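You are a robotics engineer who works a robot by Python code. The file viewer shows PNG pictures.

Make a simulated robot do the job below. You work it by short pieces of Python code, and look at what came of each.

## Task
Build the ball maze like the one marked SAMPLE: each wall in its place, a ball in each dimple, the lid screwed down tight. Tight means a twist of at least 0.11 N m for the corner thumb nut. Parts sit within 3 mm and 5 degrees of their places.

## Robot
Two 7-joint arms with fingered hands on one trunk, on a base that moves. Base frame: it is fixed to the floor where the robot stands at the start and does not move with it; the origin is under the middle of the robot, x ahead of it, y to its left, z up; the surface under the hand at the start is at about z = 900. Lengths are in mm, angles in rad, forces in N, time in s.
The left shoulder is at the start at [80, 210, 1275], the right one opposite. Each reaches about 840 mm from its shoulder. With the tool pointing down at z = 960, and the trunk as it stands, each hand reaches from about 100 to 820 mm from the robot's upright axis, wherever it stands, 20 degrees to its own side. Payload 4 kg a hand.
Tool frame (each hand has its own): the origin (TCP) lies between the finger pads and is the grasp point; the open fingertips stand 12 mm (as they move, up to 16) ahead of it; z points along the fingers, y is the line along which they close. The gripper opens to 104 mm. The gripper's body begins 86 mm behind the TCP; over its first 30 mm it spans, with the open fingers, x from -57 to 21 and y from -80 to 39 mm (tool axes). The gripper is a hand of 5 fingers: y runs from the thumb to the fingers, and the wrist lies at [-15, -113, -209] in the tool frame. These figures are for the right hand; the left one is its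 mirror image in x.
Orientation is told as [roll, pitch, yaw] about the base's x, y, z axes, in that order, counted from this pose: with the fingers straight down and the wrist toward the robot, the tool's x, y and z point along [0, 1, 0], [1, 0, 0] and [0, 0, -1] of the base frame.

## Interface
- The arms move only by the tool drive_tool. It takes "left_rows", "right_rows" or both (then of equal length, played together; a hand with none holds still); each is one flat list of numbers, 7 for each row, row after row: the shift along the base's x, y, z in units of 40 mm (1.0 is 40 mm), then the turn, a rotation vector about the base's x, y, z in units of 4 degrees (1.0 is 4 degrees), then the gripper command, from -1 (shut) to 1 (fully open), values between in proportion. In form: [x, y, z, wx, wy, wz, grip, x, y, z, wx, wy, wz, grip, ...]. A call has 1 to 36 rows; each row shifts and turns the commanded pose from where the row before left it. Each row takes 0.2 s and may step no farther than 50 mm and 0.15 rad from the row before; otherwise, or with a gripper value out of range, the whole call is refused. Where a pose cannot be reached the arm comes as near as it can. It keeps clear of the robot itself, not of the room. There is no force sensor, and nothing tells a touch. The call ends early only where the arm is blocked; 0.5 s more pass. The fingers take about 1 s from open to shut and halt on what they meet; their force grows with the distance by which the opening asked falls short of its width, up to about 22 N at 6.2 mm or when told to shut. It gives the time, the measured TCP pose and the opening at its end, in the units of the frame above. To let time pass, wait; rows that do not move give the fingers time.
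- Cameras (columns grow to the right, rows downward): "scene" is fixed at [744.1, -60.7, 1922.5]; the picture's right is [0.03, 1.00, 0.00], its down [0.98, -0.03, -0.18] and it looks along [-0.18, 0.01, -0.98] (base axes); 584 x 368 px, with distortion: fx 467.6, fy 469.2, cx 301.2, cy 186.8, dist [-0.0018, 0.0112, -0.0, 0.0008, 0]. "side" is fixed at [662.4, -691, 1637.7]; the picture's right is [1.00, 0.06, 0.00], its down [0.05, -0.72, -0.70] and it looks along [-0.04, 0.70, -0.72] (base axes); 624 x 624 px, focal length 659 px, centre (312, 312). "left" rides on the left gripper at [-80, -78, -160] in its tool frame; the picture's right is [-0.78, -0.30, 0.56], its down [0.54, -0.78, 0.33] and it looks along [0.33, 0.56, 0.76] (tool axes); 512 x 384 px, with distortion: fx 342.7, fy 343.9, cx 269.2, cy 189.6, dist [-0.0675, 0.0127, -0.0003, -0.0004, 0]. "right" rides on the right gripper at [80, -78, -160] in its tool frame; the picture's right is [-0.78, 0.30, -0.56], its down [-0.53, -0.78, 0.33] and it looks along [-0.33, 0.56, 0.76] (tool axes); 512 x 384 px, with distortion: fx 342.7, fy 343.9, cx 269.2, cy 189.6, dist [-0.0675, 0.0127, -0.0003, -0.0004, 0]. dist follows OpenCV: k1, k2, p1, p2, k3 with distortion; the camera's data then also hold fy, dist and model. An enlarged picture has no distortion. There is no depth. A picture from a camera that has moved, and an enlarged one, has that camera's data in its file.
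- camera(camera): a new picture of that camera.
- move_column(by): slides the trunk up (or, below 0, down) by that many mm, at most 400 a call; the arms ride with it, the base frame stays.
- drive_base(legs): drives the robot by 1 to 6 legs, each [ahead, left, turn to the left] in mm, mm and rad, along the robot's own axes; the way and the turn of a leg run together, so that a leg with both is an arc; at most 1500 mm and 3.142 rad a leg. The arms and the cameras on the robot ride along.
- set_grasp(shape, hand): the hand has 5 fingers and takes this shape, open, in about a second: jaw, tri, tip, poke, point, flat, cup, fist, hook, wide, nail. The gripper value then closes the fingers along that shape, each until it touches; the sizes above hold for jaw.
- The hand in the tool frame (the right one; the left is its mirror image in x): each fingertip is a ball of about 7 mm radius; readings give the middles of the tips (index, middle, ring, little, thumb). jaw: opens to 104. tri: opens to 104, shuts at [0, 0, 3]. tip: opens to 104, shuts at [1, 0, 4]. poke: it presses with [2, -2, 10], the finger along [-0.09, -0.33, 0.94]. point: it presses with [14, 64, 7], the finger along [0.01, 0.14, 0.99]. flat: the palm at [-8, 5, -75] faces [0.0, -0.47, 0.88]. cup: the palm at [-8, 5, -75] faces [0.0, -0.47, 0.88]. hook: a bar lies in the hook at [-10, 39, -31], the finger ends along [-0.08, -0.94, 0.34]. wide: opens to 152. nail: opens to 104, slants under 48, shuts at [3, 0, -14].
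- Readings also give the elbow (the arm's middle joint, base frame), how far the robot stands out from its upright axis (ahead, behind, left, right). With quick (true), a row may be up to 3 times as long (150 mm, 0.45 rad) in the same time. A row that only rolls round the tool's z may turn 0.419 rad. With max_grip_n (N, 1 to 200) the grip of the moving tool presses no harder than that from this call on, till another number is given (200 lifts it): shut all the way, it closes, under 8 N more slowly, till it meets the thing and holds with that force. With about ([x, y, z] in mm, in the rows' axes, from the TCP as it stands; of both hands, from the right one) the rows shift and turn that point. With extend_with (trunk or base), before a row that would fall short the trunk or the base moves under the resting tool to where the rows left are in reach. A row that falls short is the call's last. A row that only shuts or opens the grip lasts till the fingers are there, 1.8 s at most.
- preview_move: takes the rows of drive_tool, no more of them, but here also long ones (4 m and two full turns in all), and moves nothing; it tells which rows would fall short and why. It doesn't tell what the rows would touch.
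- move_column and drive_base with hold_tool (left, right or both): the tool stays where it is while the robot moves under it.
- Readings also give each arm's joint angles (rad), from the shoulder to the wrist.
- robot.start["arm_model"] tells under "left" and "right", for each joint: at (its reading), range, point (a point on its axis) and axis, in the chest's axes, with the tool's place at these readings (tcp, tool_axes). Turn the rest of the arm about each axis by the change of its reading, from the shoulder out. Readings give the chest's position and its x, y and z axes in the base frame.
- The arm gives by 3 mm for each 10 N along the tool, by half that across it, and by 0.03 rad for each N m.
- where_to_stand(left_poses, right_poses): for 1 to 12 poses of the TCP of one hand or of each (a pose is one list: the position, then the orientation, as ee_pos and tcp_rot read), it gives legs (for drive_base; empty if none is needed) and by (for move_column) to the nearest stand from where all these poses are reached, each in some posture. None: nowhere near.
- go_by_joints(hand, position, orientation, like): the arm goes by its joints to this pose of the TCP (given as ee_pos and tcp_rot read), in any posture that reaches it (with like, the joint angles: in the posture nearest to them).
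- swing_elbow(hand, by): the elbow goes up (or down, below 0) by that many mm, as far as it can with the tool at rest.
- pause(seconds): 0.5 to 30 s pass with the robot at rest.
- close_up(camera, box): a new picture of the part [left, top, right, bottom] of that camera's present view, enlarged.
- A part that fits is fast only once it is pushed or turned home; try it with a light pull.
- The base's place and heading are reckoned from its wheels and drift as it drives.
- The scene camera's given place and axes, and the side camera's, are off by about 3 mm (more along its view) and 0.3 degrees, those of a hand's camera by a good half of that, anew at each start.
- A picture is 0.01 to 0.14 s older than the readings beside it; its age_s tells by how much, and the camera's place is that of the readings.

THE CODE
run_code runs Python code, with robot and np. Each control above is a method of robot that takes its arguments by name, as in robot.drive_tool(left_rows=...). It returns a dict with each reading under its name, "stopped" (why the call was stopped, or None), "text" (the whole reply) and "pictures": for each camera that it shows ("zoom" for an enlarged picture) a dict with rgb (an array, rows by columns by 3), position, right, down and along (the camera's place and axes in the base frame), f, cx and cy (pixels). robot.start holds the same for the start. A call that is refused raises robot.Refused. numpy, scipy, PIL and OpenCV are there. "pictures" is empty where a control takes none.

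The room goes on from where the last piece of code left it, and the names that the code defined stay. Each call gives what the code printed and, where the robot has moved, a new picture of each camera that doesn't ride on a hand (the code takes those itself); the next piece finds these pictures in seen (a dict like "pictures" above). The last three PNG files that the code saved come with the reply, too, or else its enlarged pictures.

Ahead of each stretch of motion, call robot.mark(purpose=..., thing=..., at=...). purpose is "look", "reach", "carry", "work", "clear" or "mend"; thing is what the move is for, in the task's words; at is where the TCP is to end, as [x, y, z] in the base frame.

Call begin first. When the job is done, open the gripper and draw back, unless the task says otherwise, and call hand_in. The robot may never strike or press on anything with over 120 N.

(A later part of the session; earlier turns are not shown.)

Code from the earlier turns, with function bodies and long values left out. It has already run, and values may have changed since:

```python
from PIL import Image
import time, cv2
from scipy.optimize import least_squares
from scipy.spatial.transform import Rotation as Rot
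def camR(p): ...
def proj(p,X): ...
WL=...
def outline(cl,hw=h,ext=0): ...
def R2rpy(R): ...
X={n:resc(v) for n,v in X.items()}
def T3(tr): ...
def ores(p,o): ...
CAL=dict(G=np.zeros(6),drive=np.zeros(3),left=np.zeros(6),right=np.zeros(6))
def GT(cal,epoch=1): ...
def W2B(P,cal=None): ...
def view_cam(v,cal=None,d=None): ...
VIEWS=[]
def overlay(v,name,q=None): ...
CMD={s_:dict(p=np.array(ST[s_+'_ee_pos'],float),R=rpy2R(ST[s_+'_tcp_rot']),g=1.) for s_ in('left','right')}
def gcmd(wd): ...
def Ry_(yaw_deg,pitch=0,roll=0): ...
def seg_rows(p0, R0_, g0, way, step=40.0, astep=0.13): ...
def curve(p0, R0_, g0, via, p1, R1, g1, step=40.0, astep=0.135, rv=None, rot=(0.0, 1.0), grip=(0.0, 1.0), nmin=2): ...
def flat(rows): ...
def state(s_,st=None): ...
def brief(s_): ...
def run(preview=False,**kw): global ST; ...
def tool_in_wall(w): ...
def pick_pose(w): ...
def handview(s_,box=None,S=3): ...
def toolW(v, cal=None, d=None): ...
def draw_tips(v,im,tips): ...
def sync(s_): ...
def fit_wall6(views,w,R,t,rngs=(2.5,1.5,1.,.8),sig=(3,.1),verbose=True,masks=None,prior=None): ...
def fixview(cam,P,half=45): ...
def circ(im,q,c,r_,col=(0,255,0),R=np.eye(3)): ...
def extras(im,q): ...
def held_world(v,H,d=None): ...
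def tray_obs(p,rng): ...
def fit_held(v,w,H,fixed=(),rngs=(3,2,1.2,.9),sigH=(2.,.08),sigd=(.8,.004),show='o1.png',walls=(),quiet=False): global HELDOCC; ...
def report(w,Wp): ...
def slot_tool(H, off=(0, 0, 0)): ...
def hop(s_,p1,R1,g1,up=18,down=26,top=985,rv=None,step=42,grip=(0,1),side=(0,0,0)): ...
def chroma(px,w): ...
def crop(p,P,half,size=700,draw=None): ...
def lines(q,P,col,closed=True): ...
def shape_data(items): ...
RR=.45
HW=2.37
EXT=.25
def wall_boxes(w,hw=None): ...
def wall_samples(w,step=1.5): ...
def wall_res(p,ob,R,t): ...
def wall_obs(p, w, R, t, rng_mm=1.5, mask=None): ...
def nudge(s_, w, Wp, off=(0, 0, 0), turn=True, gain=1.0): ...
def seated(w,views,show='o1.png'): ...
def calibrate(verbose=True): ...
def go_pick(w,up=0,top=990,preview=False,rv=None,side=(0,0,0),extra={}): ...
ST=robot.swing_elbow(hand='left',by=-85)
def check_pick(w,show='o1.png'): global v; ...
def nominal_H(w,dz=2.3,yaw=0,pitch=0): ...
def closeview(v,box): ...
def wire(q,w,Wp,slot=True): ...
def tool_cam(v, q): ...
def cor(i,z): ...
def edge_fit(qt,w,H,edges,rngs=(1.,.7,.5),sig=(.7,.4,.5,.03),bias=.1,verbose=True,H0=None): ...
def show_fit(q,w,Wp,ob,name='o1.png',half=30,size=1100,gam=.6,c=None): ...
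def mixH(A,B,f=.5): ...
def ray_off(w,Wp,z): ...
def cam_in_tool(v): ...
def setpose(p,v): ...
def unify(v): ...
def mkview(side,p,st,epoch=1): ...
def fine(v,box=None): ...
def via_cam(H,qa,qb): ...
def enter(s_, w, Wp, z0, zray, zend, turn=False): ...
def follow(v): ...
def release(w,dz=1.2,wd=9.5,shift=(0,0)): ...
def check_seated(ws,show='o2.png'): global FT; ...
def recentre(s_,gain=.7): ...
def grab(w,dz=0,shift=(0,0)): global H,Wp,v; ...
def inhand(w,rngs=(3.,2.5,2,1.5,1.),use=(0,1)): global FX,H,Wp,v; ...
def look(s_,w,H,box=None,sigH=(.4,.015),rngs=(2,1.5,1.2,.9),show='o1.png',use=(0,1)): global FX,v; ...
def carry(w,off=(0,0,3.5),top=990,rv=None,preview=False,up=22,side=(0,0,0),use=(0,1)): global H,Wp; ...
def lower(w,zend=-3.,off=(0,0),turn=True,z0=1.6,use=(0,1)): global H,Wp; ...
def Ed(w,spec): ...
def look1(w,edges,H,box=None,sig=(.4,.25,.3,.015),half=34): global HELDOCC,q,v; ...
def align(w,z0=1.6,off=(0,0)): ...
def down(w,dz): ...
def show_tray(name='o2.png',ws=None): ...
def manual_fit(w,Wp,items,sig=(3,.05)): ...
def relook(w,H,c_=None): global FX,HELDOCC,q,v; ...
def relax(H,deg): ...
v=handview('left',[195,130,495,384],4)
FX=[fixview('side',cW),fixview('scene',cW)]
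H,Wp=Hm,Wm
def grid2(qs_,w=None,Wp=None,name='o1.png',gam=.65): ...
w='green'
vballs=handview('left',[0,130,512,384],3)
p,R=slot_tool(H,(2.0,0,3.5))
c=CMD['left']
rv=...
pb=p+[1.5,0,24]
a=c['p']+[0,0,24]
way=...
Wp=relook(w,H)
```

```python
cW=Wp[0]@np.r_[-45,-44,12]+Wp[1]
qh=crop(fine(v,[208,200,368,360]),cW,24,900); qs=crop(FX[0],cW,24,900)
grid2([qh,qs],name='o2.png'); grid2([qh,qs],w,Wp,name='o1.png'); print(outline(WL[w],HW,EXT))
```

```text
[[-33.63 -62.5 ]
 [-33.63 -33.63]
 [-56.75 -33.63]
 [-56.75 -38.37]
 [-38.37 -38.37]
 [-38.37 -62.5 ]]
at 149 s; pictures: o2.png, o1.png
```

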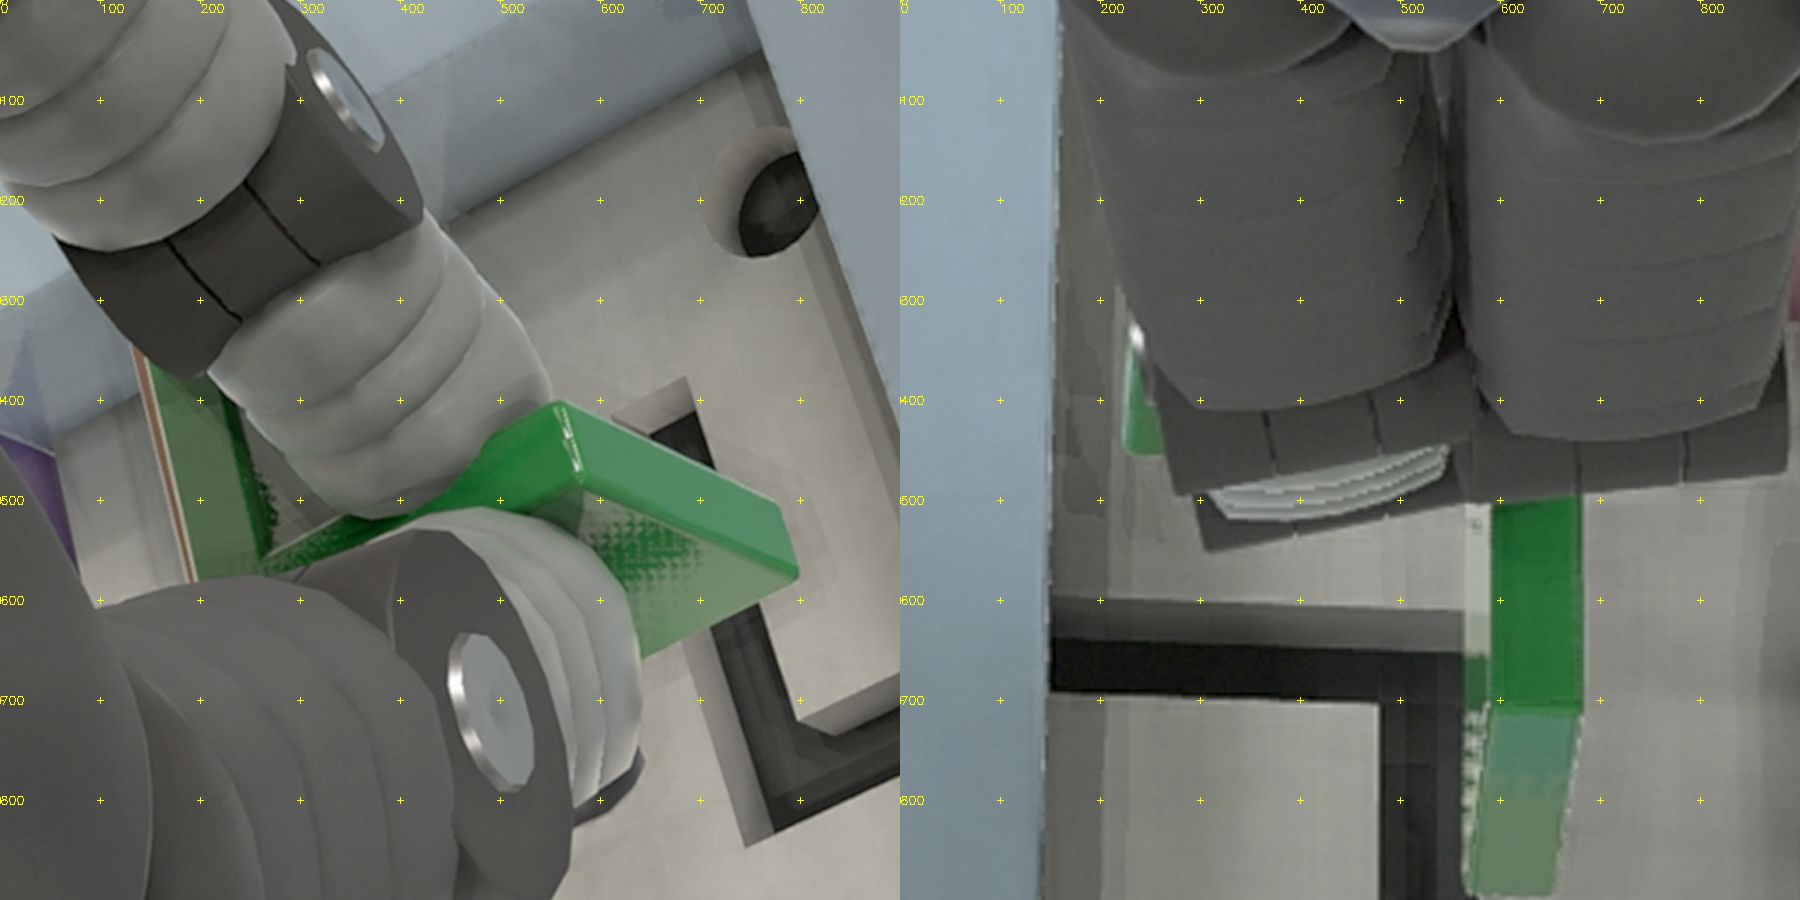

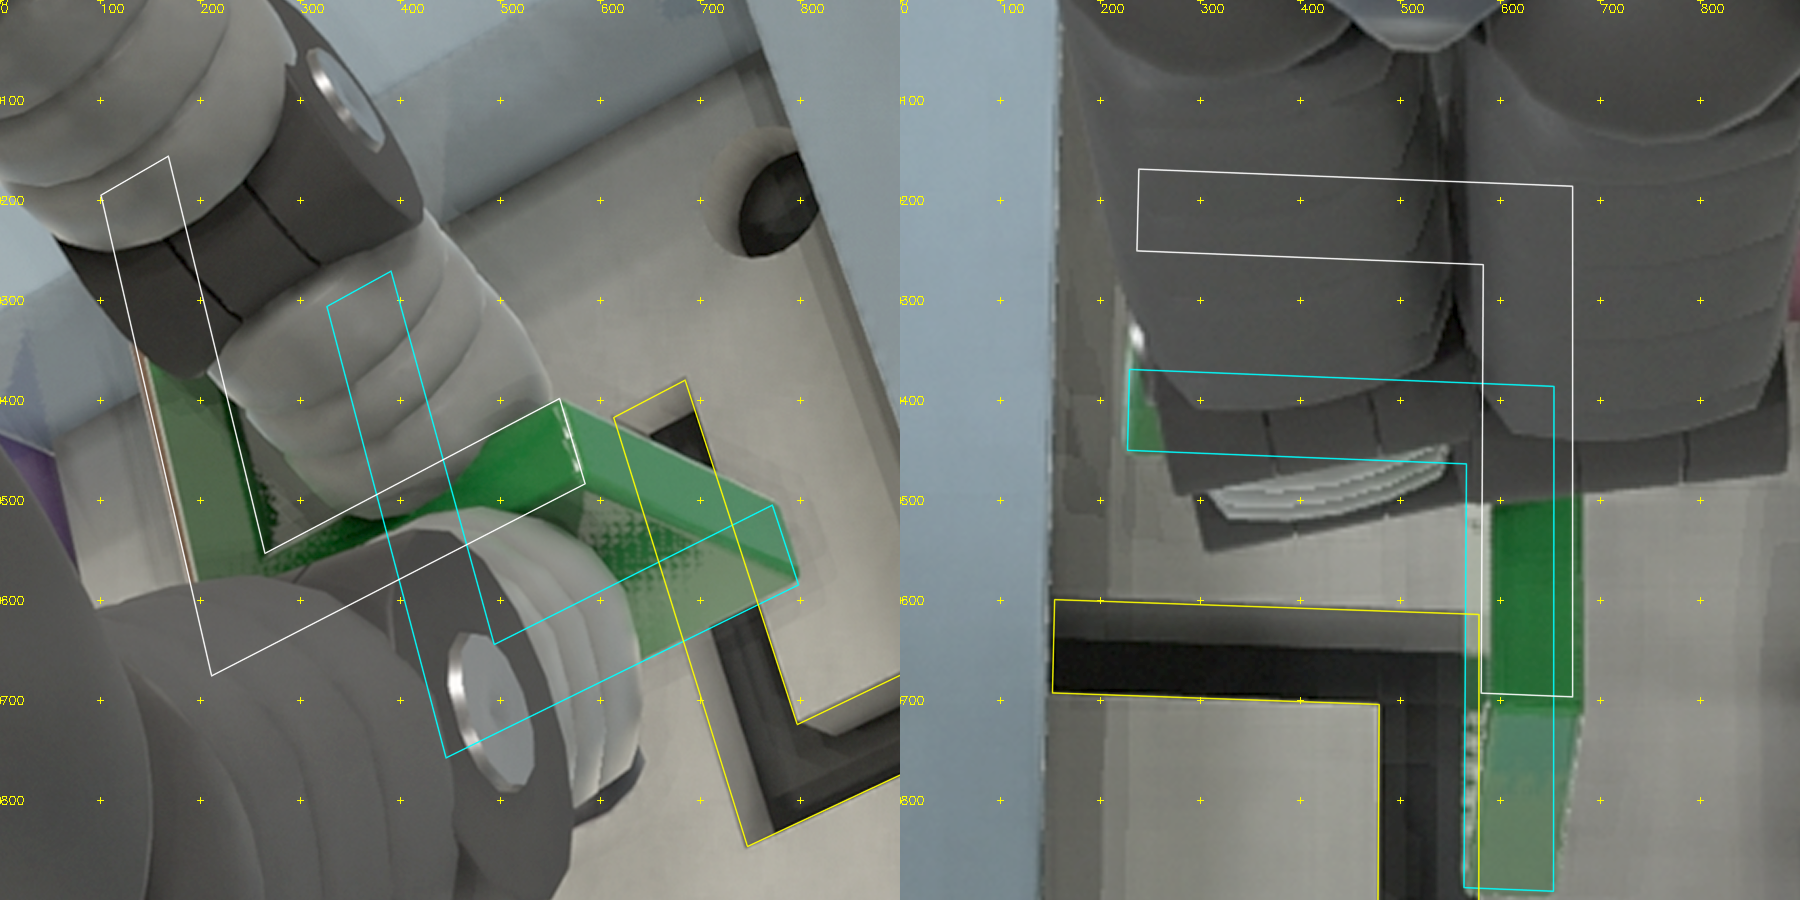

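```python
items=[(qh,('t',0,1),[(151,365),(172,470),(198,575)],.12,np.array([-1.,0])),
(qh,('t',3,4),[(490,434),(550,402)],.12,np.array([0,-1.])),
(qh,('v',3,3),[(570,402),(680,453),(775,501)],.12,np.array([0,-1.])),
(qh,('b',2,3),[(783,515),(798,568)],.12,np.array([1.,0])),
(qh,('b',1,2),[(650,654),(720,618),(790,582)],.12,np.array([0,1.])),
(qs,('t',0,1),[(682,510),(683,600),(683,700)],.2,np.array([1.,0])),
(qs,('v',0,0),[(680,740),(661,870)],.25,np.array([1.,0])),
(qs,('b',5,0),[(590,895),(640,897)],.2,np.array([0,1.])),
(qs,('b',4,5),[(565,520),(564,620),(563,850)],.25,np.array([-1.,0])),
(qs,('b',2,3),[(223,440),(225,380)],.25,np.array([-1.,0])),
(qs,('b',3,4),[(240,455),(255,455)],.25,np.array([0,1.]))]
Wm=manual_fit(w,Wp,items); report(w,Wm)
Rv,tv=toolW(v); Hm=(Rv.T@Wm[0],Rv.T@(Wm[1]-tv)); print('TCP in wall',-Hm[0].T@Hm[1],'wall turned in hand',np.degrees(Rot.from_matrix(Hm[0]@tool_in_wall(w)[0]).as_rotvec()))
grid2([qh,qs],w,Wm,name='o1.png'); _=robot.camera(camera='left')
```

```text
res [-2.3 -0.3 -0.5 -0.  -0.6 -0.1  0.6 -0.3  0.6 -0.7 -0.8 -0.5 -0.3  0.8  0.6  0.2  0.5  0.3 -0.3 -0.2 -0.6 -0.2  0.6 -0.  -0.4 -1.  -1.1] sd [0.09 0.08 0.13 0.35 0.36 0.26]
green against slot: turn [0.58 1.24 0.72] foot offsets [[3.49, -0.85, 27.97], [3.16, -0.86, 28.24], [3.17, -1.12, 28.69]]
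TCP in wall [-47.66 -34.89  22.83] wall turned in hand [ 2.27 -0.25  2.56]
at 149 s; pictures: o1.png
```

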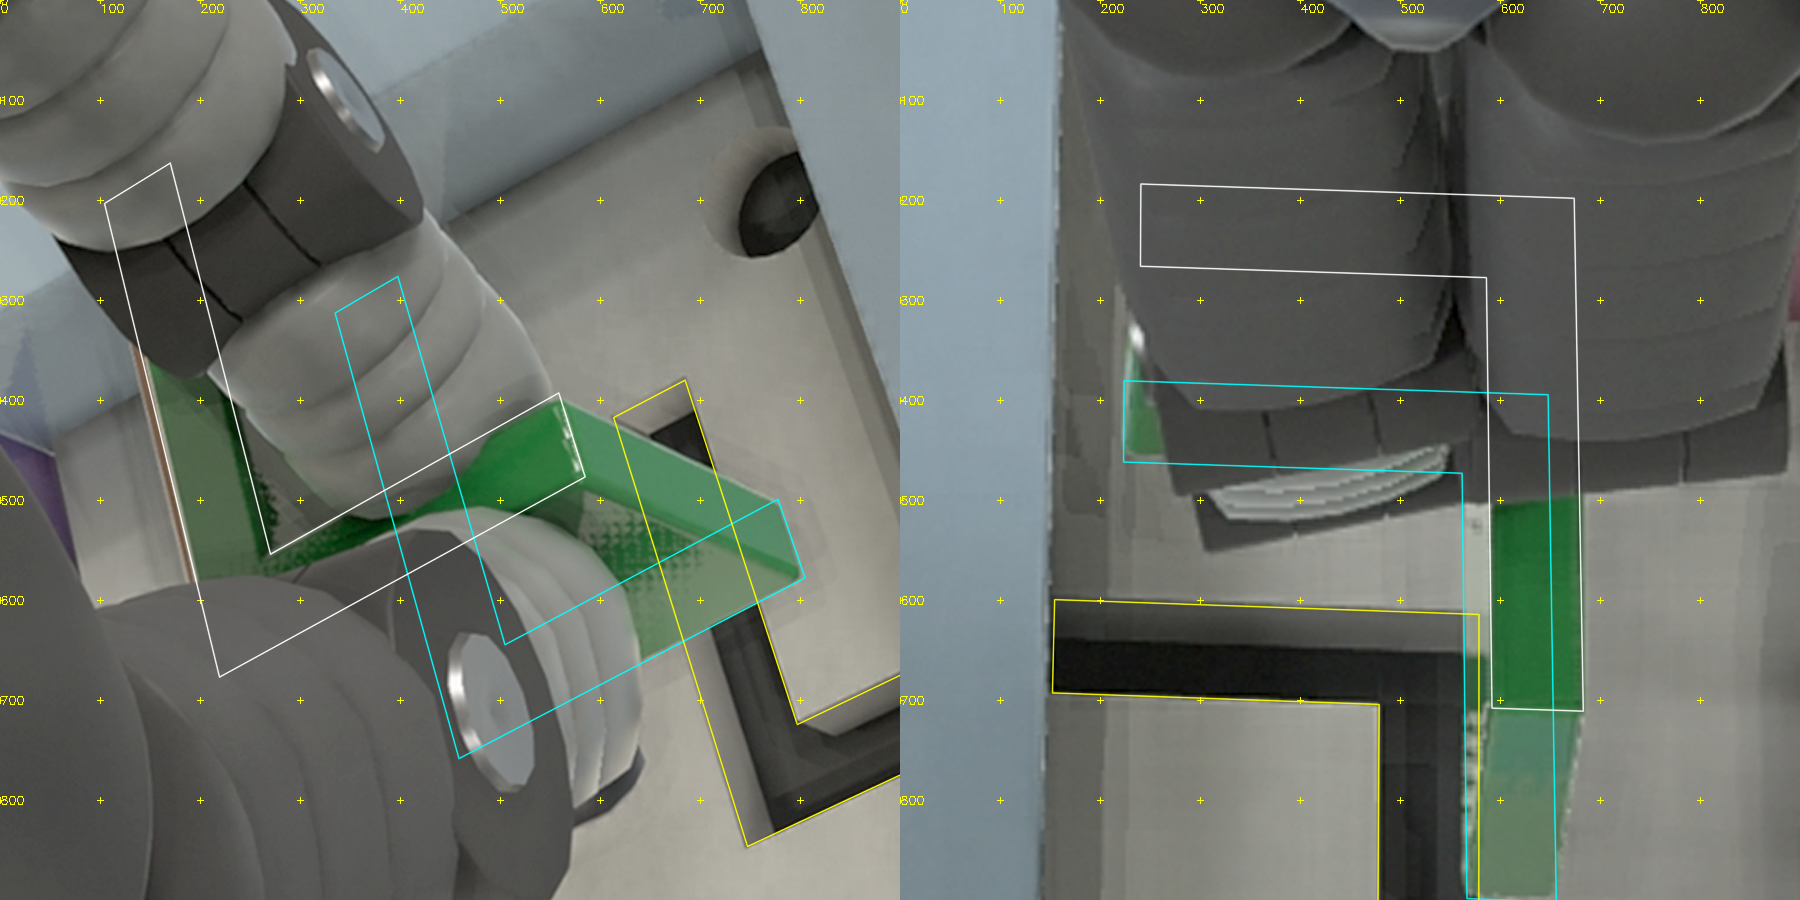

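```python
H,Wp=Hm,Wm
p0,R=nudge('left',w,Wp,(0.5,0,2.2)); c=CMD['left']; print(c['p'],p0,np.degrees(R2rpy(R)))
robot.mark(purpose='carry',thing='green wall',at=p0.round(1).tolist())
VIEWS.append(v); v['used']=True
run(left=[(p0+[1.2,0,17],R,-1,1),(p0+[0.6,0,7],R,-1,1),(p0,R,-1,1),(p0,R,-1,2)])
Wp=relook(w,H)
cW=Wp[0]@np.r_[-45,-44,12]+Wp[1]
qh=crop(fine(v,[208,200,368,360]),cW,24,900); qs=crop(FX[0],cW,24,900)
grid2([qh,qs],w,Wp,name='o1.png')
```

```text
[ 666.8  -330.23  962.7 ] [ 663.6  -329.06  936.41] [  0.36  -2.37 -85.71]
left t 149.6 pos [ 666.1 -329.2  939.1] rot [  0.29  -2.29 -85.71] err [ 2.5  -0.14  2.69] [ 0.08  0.08 -0.01] w 4.0 tips [-1.1, 7.6, 3.7] [0.5, -6.5, 2.3] elbow [409.9, -75.4, 1061.5] q [-0.55  0.85  0.09  0.93  0.51 -1.4  -1.01] chest [151.5, -173.8, 1274.8]  
left d [-1.09  0.31 -1.38] [ 0.04  0.   -0.04] sd 0.03 {'tray': 26} out 0
green against slot: turn [ 0.01 -0.1   0.21] foot offsets [[1.55, 0.01, 1.67], [1.45, 0.01, 1.68], [1.45, -0.06, 1.64]]
true minus command [ 0.93 -0.79  1.15] [ 0.15  0.1  -0.02]
at 150 s; pictures: scene, side, o1.png
```

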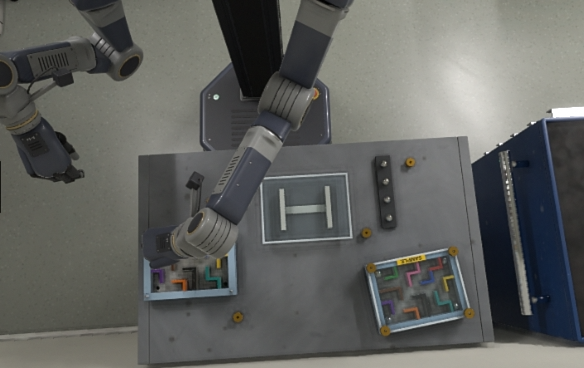

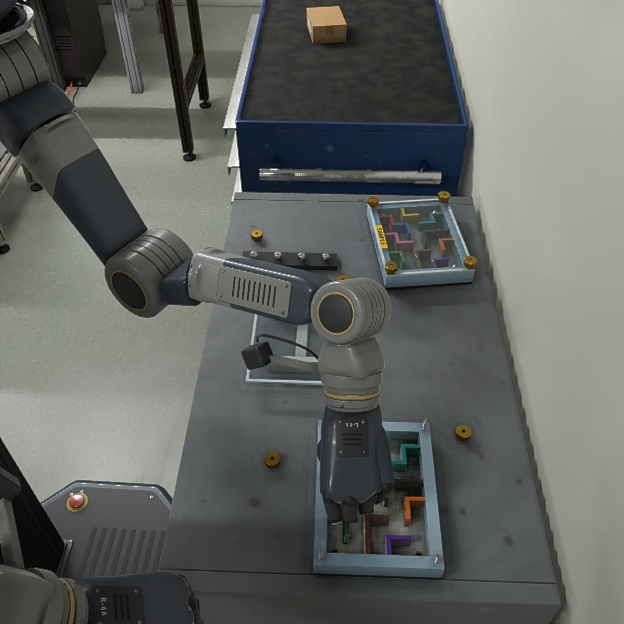

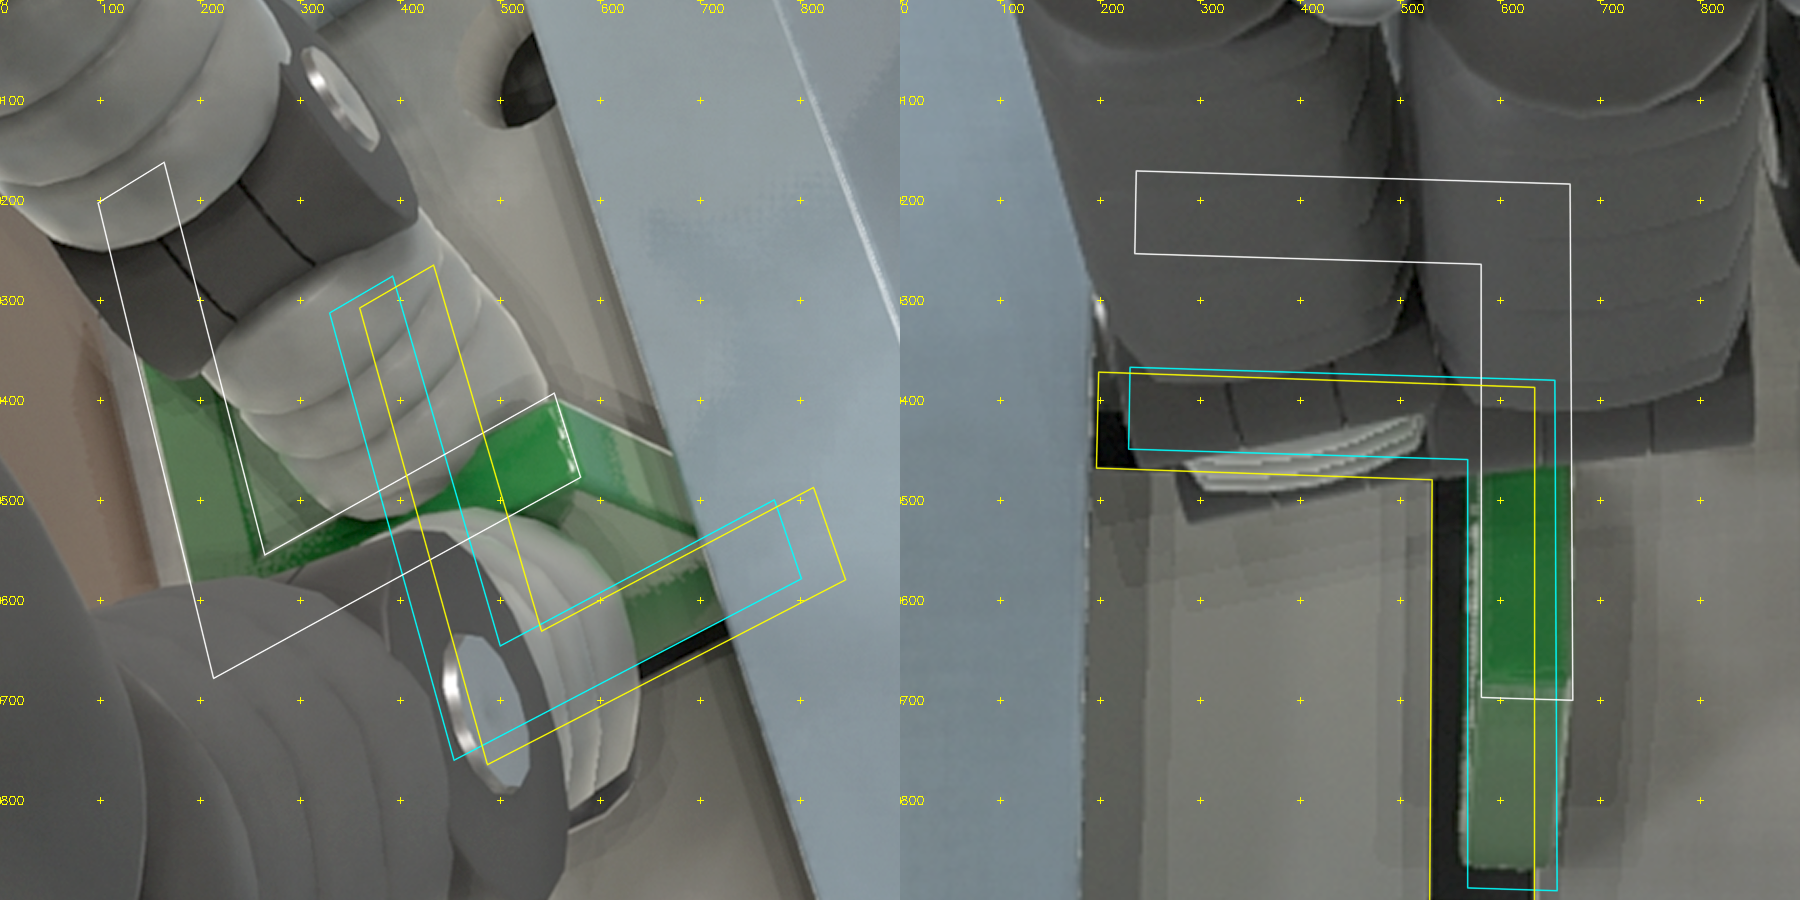

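```python
def joint_fit(v,w,H,items,sigd=(1.,.003)):
    L=[(cam,*[np.array(a) for a in Ed(w,[(*spec,0,1)])[0][:2]],np.array(pts,float),sd,sg) for cam,spec,pts,sd,sg in items]
    def rs(x):
        R,t=held_world(v,H,x); r=list(ores(view_cam(v,d=x),v['obs'])/.25)
        for cam,A,B,pts,sd,sg in L:
            P=np.array([A,B])@R.T+t; ua,ub=proj(cam,P); d=(ub-ua)/np.linalg.norm(ub-ua); n=np.array([-d[1],d[0]]); n*=np.sign(n@sg); ppm=cam['f']/((P[0]-cam['position'])@camR(cam)[2])
            r+=list((((pts-ua)@n)/ppm-RR-.03)/sd)
        return np.r_[r,x[:3]/sigd[0],x[3:]/sigd[1]]
    s=least_squares(rs,v['d'],x_scale=[1,1,1,.003,.003,.003]); n0=len(ores(view_cam(v,d=s.x),v['obs']))
    print('d',s.x[:3],np.degrees(s.x[3:]),'res',s.fun[n0:-6].round(1),'tray rms',s.fun[:n0].std()*.25); v['d']=s.x; Wp=held_world(v,H); report(w,Wp); follow(v); return Wp
items=[(qs,('t',0,1),[(671,480),(672,580),(673,670)],.2,np.array([1.,0])),
(qs,('b',5,0),[(580,868),(635,870)],.15,np.array([0,1.])),
(qs,('b',4,5),[(560,800),(561,850)],.25,np.array([-1.,0]))]
Wp=joint_fit(v,w,H,items)
qh=crop(fine(v,[208,200,368,360]),cW,24,900); grid2([qh,qs],w,Wp,name='o1.png')
```

```text
d [-1.32  0.92 -0.79] [-0.    0.05 -0.01] res [ 0.8  0.9  1.  -0.3 -0.2  0.7  0.5] tray rms 0.04437255830735941
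green against slot: turn [-0.03 -0.06  0.24] foot offsets [[1.33, 0.62, 2.27], [1.22, 0.62, 2.26], [1.22, 0.54, 2.24]]
true minus command [ 0.7  -0.18  1.74] [0.1  0.15 0.01]
at 150 s; pictures: o1.png
```

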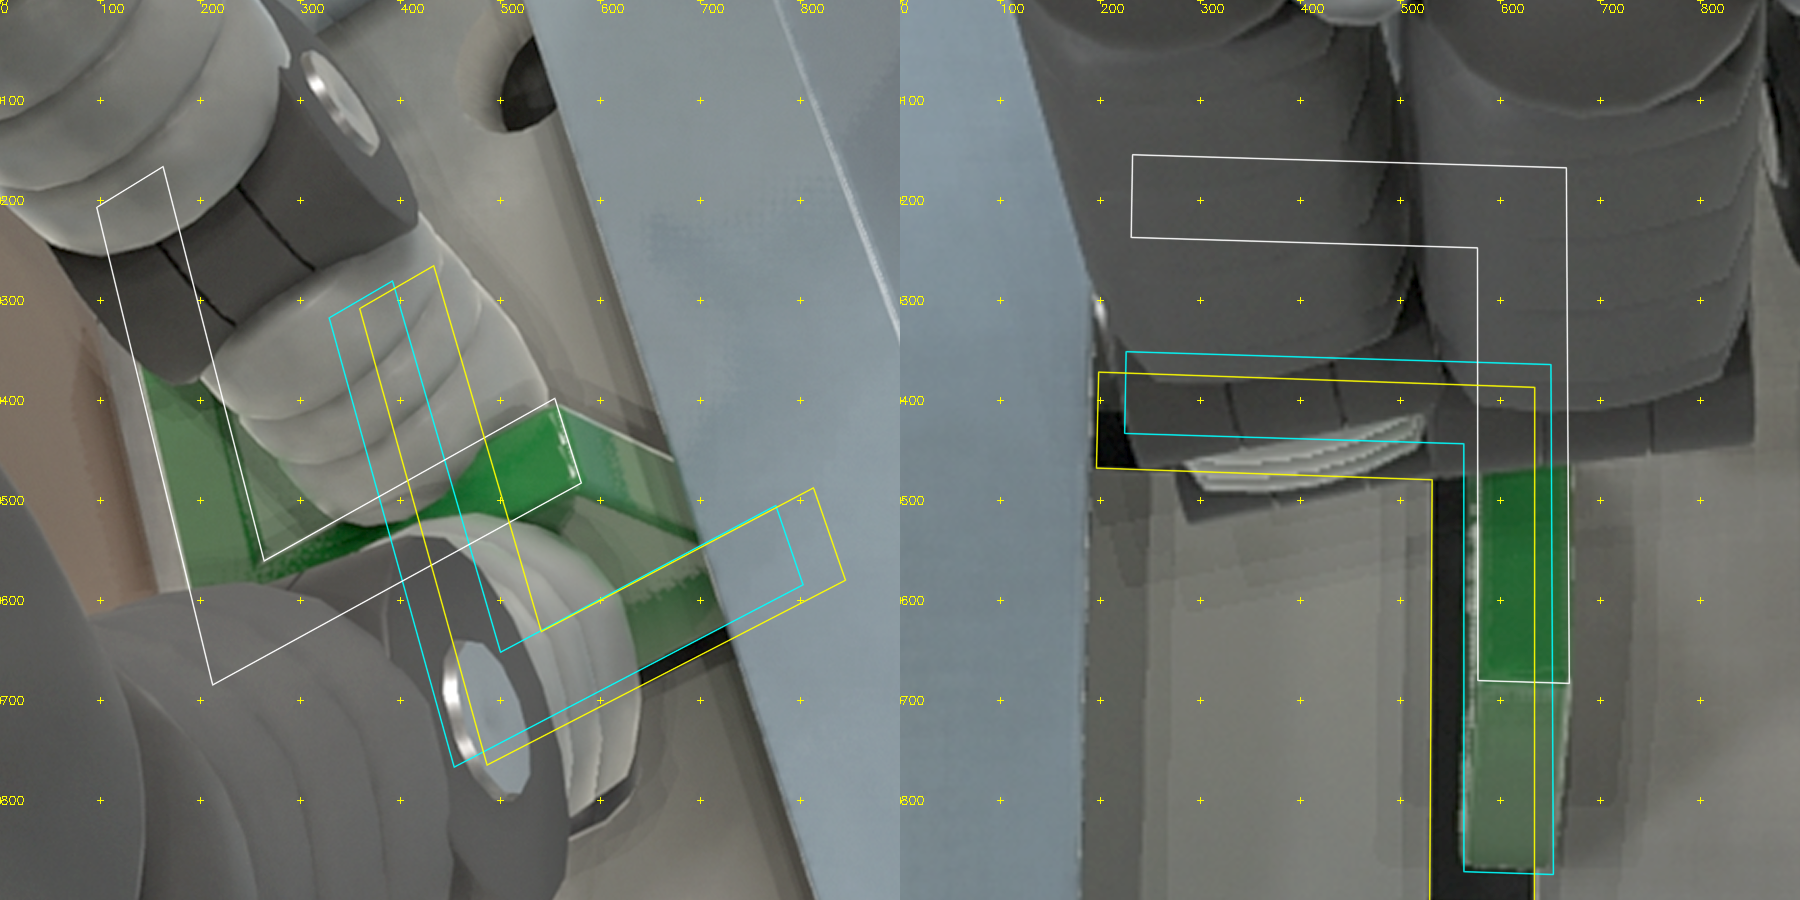

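```python
p0,R=nudge('left',w,Wp,(0.05,0.05,1.5)); p2=p0+[0,0,-4.9]; v['used']=True
robot.mark(purpose='carry',thing='green wall',at=p2.round(1).tolist())
run(left=[(p0,R,-1,1),(p0,R,-1,1),(p2,R,-1,3),(p2,R,-1,2)])
Wp=relook(w,H)
cW=Wp[0]@np.r_[-45,-44,12]+Wp[1]
qh=crop(fine(v,[208,200,368,360]),cW,24,900); qs=crop(FX[0],cW,24,900)
grid2([qh,qs],w,Wp,name='o1.png')
```

```text
left t 151.1 pos [ 663.8 -329.9  932. ] rot [  0.29  -2.06 -86.12] err [ 1.33 -0.27  1.24] [ 0.28  0.03 -0.17] w 4.0 tips [-1.1, 7.6, 3.7] [0.5, -6.5, 2.3] elbow [409.3, -73.2, 1063.2] q [-0.55  0.84  0.09  0.92  0.52 -1.4  -1.02] chest [151.5, -173.8, 1274.8]  
left d [-0.27 -0.12 -0.02] [ 0.01 -0.   -0.05] sd 0.03 {'tray': 24} out 0
green against slot: turn [ 0.15 -0.07 -0.24] foot offsets [[0.12, -0.54, -4.28], [0.23, -0.54, -4.21], [0.23, -0.45, -4.24]]
true minus command [ 0.87 -0.77  0.91] [ 0.26  0.08 -0.23]
at 151 s; pictures: scene, side, o1.png
```

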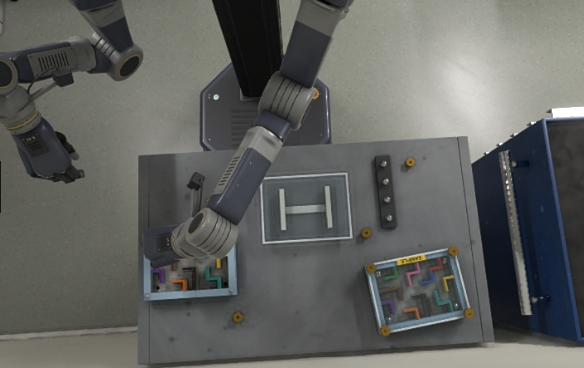

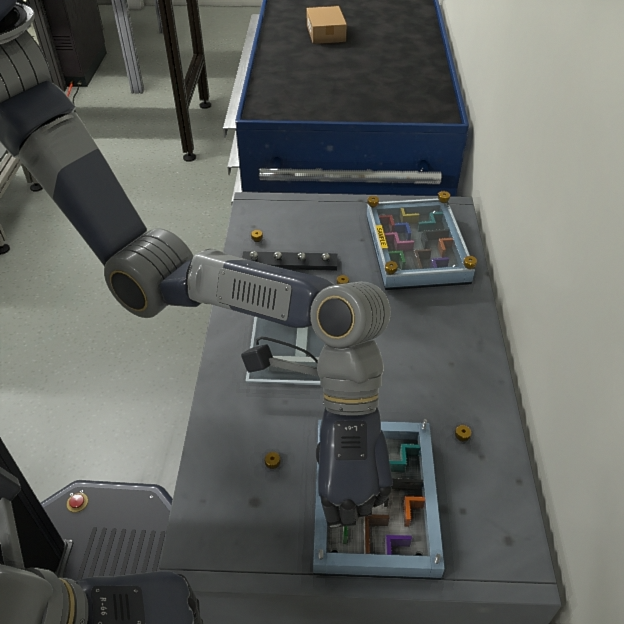

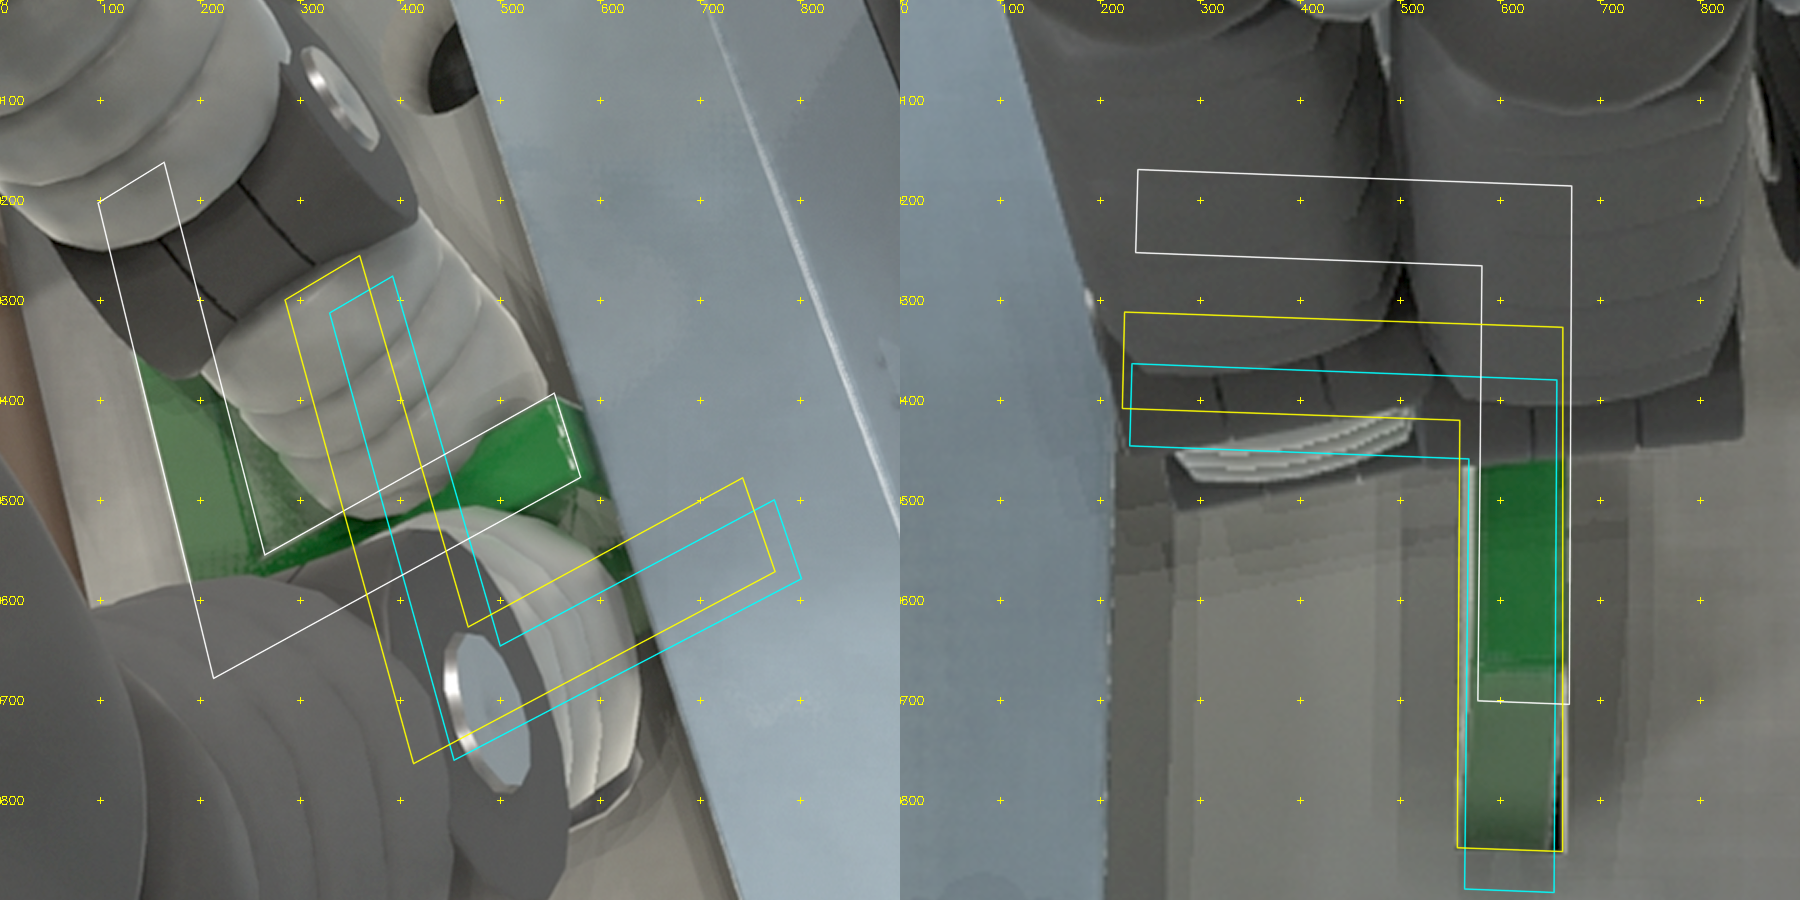

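```python
release('green',dz=1.4)
print({k:X[k].round(1) for k in X})
qv=view_cam(vballs,d=vballs['d']); ims=[]
FB=[fixview('side',X['b3'],80),fixview('scene',X['b3'],80)]
rows=[]
for cam_ in [qv]+FB:
    ims=[]
    for b in ['b1','b2','b3','b4']:
        q2=crop(cam_,X[b],14,400); q2['rgb']=(255*(q2['rgb']/255.)**.55).astype(np.uint8); cv2.circle(q2['rgb'],(200,200),int(6.5*400/28),(0,255,0),1); ims.append(q2['rgb'])
    rows.append(np.hstack(ims))
Image.fromarray(np.vstack(rows)).save('o1.png')
```

```text
left t 153.0 pos [ 663.7 -329.2  958.9] rot [  0.4   -2.06 -86.12] err [1.23 0.43 1.54] [ 0.29 -0.08 -0.16] w 11.3 tips [-1.1, 11.4, 3.5] [0.1, -11.6, 2.9] elbow [413.3, -78.7, 1066.5] q [-0.55  0.87  0.08  0.96  0.51 -1.45 -0.99] chest [151.3, -173.8, 1274.8]  
{'nA': array([ 582.4, -251.3,  913.8]), 'nB': array([ 827.2, -195.1,  914.2]), 'nC': array([660.9,  85.1, 914.1]), 'nD': array([507.8, 192.4, 914.1]), 'b1': array([510.2, 132.7, 915.9]), 'b2': array([550.2, 133.5, 916.4]), 'b3': array([590.3, 134.6, 916.4]), 'b4': array([630.2, 135.4, 916.9]), 's1': array([735.7,  85.7, 948.2]), 's2': array([707.6, 257.9, 948.2]), 's3': array([861. , 106.4, 947.7]), 's4': array([832.8, 278.8, 947.6]), 'l_fm': array([ 677.2, -138.3,  927.7]), 'l_fp': array([672.6,  52.1, 927.9]), 'l_np': array([530.2,  48.1, 928.4]), 'l_nm': array([ 535.1, -141.4,  928.5]), 't_np': array([ 638. , -200.2,  929.3]), 't_nm': array([ 643.3, -390.9,  929.7]), 't_fm': array([ 785.5, -387.2,  929.6]), 't_fp': array([ 780.8, -196.5,  929.3]), 'dim_fp': array([ 758. , -220.5,  912.3]), 'dim_np': array([ 662.2, -223.2,  912.6]), 'sl1': array([ 721. , -278.9,  911.9]), 'sl2': array([ 698.1, -327.4,  912.2]), 'sl3': array([ 745.5, -302.1,  912.5]), 'sl4': array([ 695.9, -236.6,  912.4]), 'sl5': array([ 743.7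, -230.5,  911.9]), 'sl6': array([ 701.7, -255.5,  911.9]), 'sl7': array([ 679.6, -328.2,  912.1]), 'spot1': array([ 565.9, -305.7,  900.1])}
at 153 s; pictures: scene, side, o1.png
```

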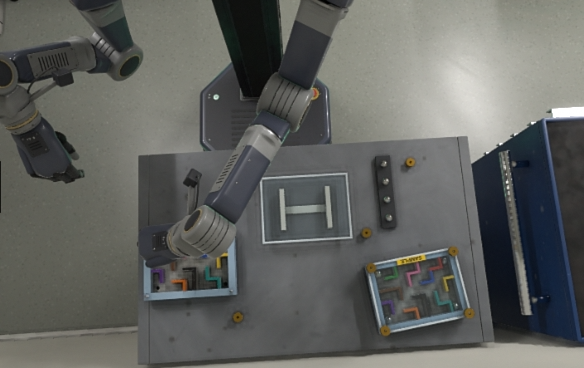

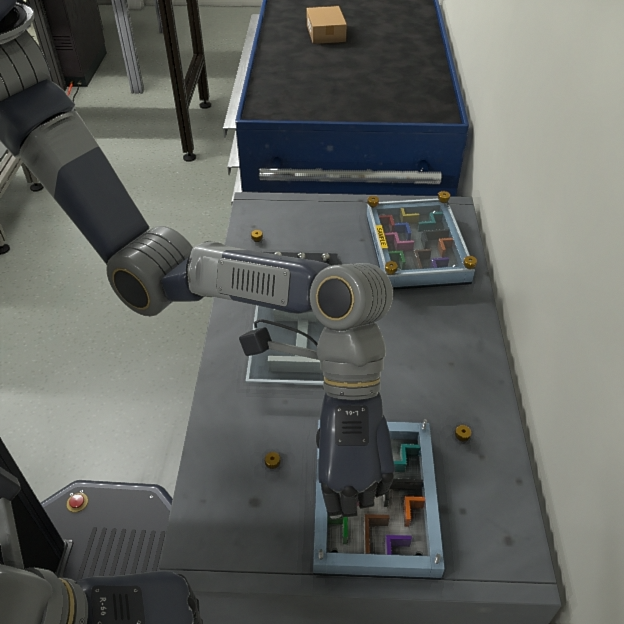

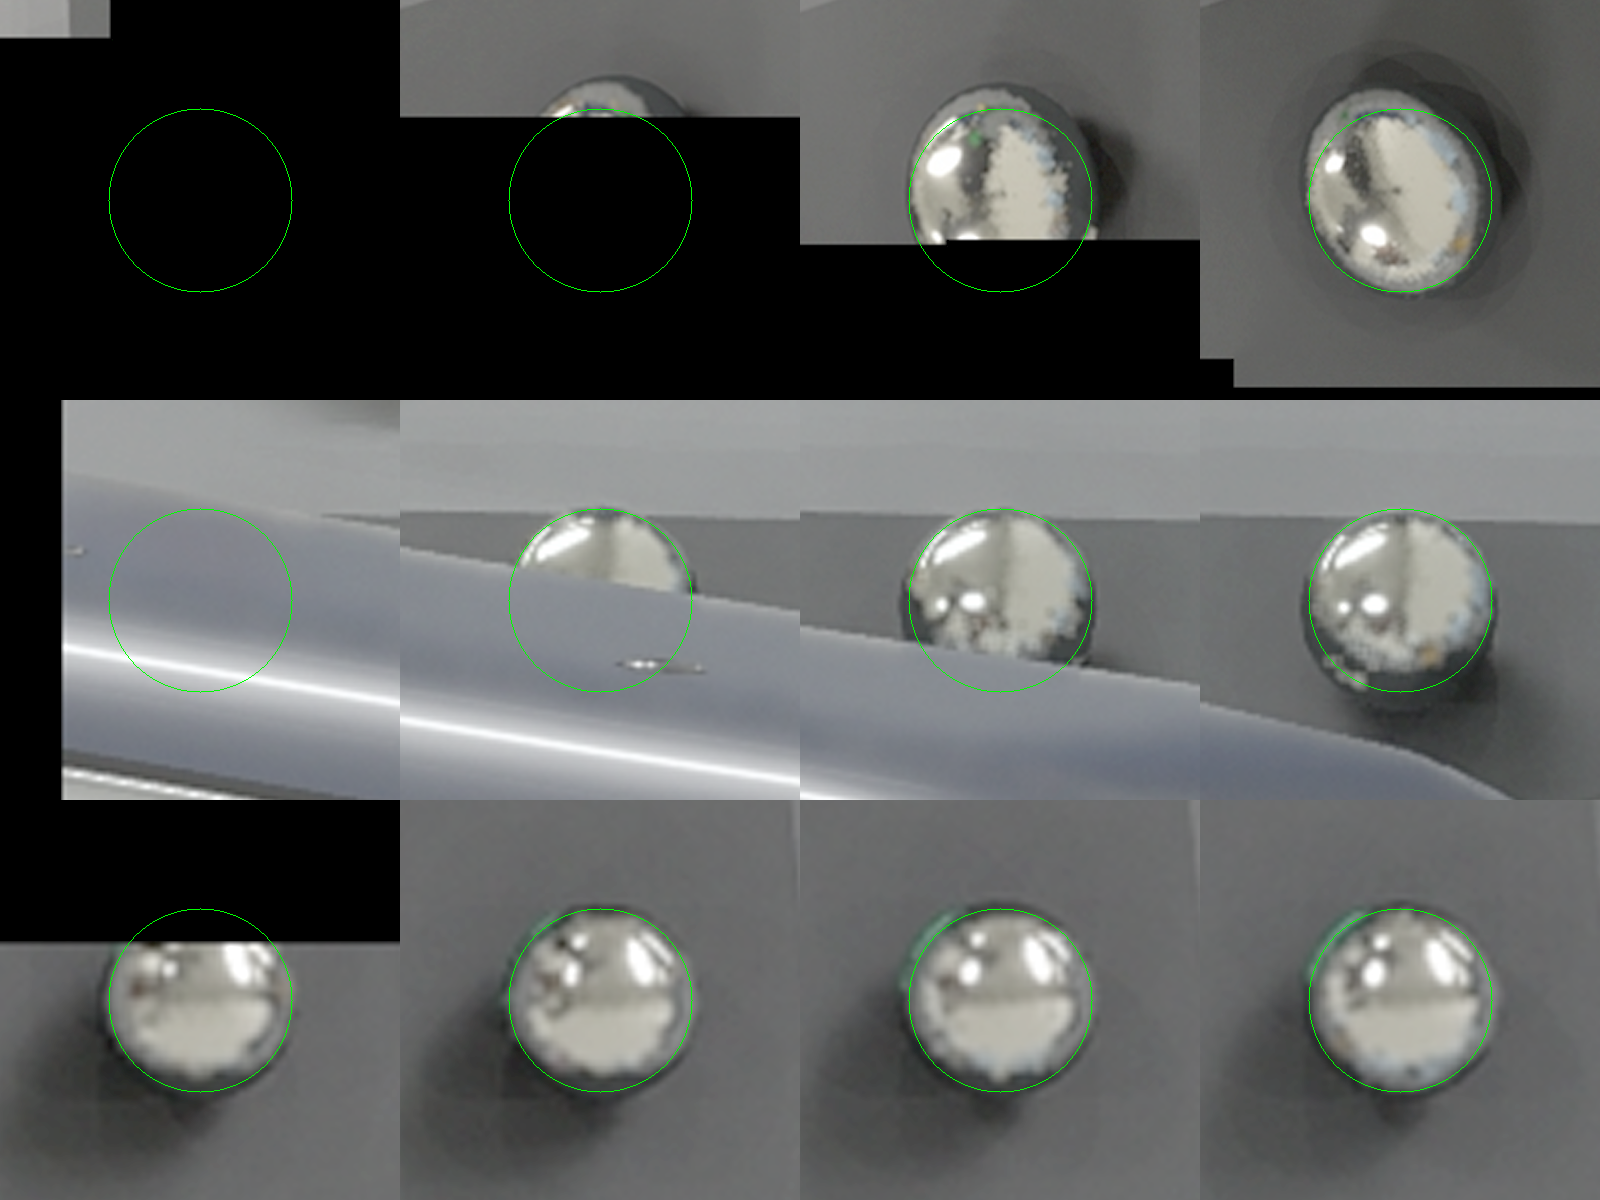

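```python
BR=7.0
for b in ['b1','b2','b3','b4']: X[b][2]=916.0
def sph(q,P,r_=BR,n=48):
    d=P-q['position']; L=np.linalg.norm(d); d=d/L; e1=np.cross(d,[0,0,1.]); e1/=np.linalg.norm(e1); e2=np.cross(d,e1); a=np.linspace(0,2*np.pi,n,endpoint=False)
    return P-d*r_**2/L+r_*np.sqrt(1-(r_/L)**2)*(np.cos(a)[:,None]*e1+np.sin(a)[:,None]*e2)
def drawsph(q,P,r_=BR,col=(0,255,0)): lines(q,sph(q,P,r_),col)
def show_balls(cams,P,half=22,size=600,gam=.6,name='o1.png',extra=None):
    ims=[]
    for cam_ in cams:
        q2=crop(cam_,P,half,size); q2['rgb']=(255*(q2['rgb']/255.)**gam).astype(np.uint8); drawsph(q2,P)
        if extra: extra(q2)
        for x_ in range(0,size,100):
            cv2.putText(q2['rgb'],str(x_),(x_,12),0,.4,(255,255,0)); cv2.putText(q2['rgb'],str(x_),(0,x_+4),0,.4,(255,255,0))
            for y_ in range(0,size,100): cv2.drawMarker(q2['rgb'],(x_,y_),(255,255,0),cv2.MARKER_CROSS,7)
        ims.append(q2)
    Image.fromarray(np.hstack([q['rgb'] for q in ims])).save(name); return ims
def go_ball(b,yaw,up=0,top=1000,preview=False):
    Rg,_=GT(CAL); p=W2B(X[b]+[0,0,8.0]); R=Rg.T@Ry_(yaw)
    way=hop('left',p,R,gcmd(25),up=up,down=24,top=top,grip=(0,.5))+[(p,R,gcmd(25),1)]
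    if not preview: robot.mark(purpose='reach',thing='ball',at=p.round(1).tolist())
    run(preview=preview,left=way)
go_ball('b4',-43.5,preview=True)
```

```text
16 rows: every row is in reach
left fingertips at the last pose, as now bent (base frame): [[636.0, 127.0, 922.0], [633.0, 145.0, 978.0], [641.0, 158.0, 986.0], [650.0, 167.0, 992.0], [620.0, 144.0, 923.0]]
at 153 s; pictures: scene, side
```

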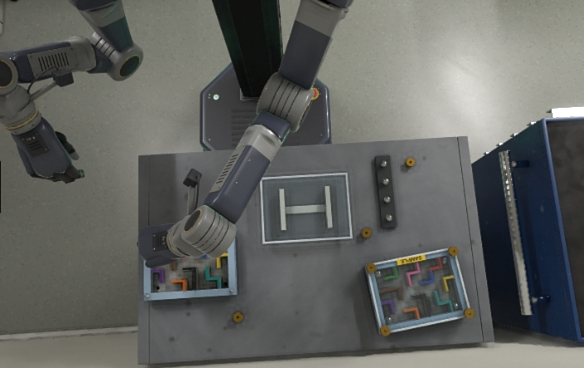

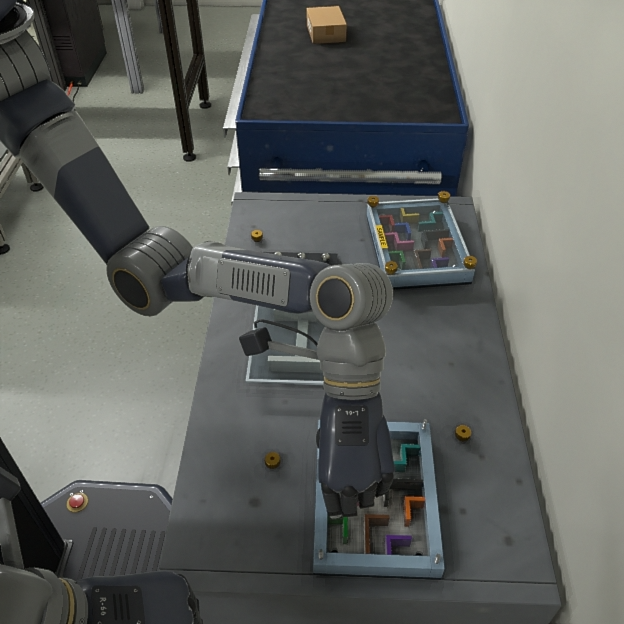

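```python
go_ball('b4',-43.5)
def ball_view(P):
    global v,FX
    v=handview('left',[195,170,400,384],5); FX=[fixview('side',P),fixview('scene',P)]
    def ex(q2):
        R,t=toolW(v)
        for i,r_ in((0,7),(4,8)): drawsph(q2,R@np.array(ST['left_fingertips'][i])+t,r_,(255,0,255))
    return show_balls([view_cam(v,d=v['d'])]+FX,P,extra=ex,half=26)
ims=ball_view(X['b4']); follow(v)
check_seated(['green']); show_tray()
```

```text
left t 157.1 pos [628.4 135.8 925.8] rot [ -0.46   0.17 -43.66] err [0.23 0.51 0.49] [-0.26  0.4  -0.17] w 26.6 tips [0.0, 19.5, 3.6] [-0.4, -20.7, 3.4] elbow [351.1, 52.8, 1003.9] q [ 0.2   0.48  0.44  1.54  0.44 -1.82 -1.22] chest [151.3, -172.8, 1275.1]  
true minus command [ 0.78 -0.36  0.69] [-0.26  0.41 -0.2 ]
green against slot: turn [0.32 1.46 0.07] foot offsets [[-0.84, 0.24, -4.46], [-0.87, 0.24, -4.31], [-0.86, 0.21, -3.79]]
  top over rim [0.1  0.25 0.77] [37, 52]
at 157 s; pictures: scene, side, o1.png, o2.png
```

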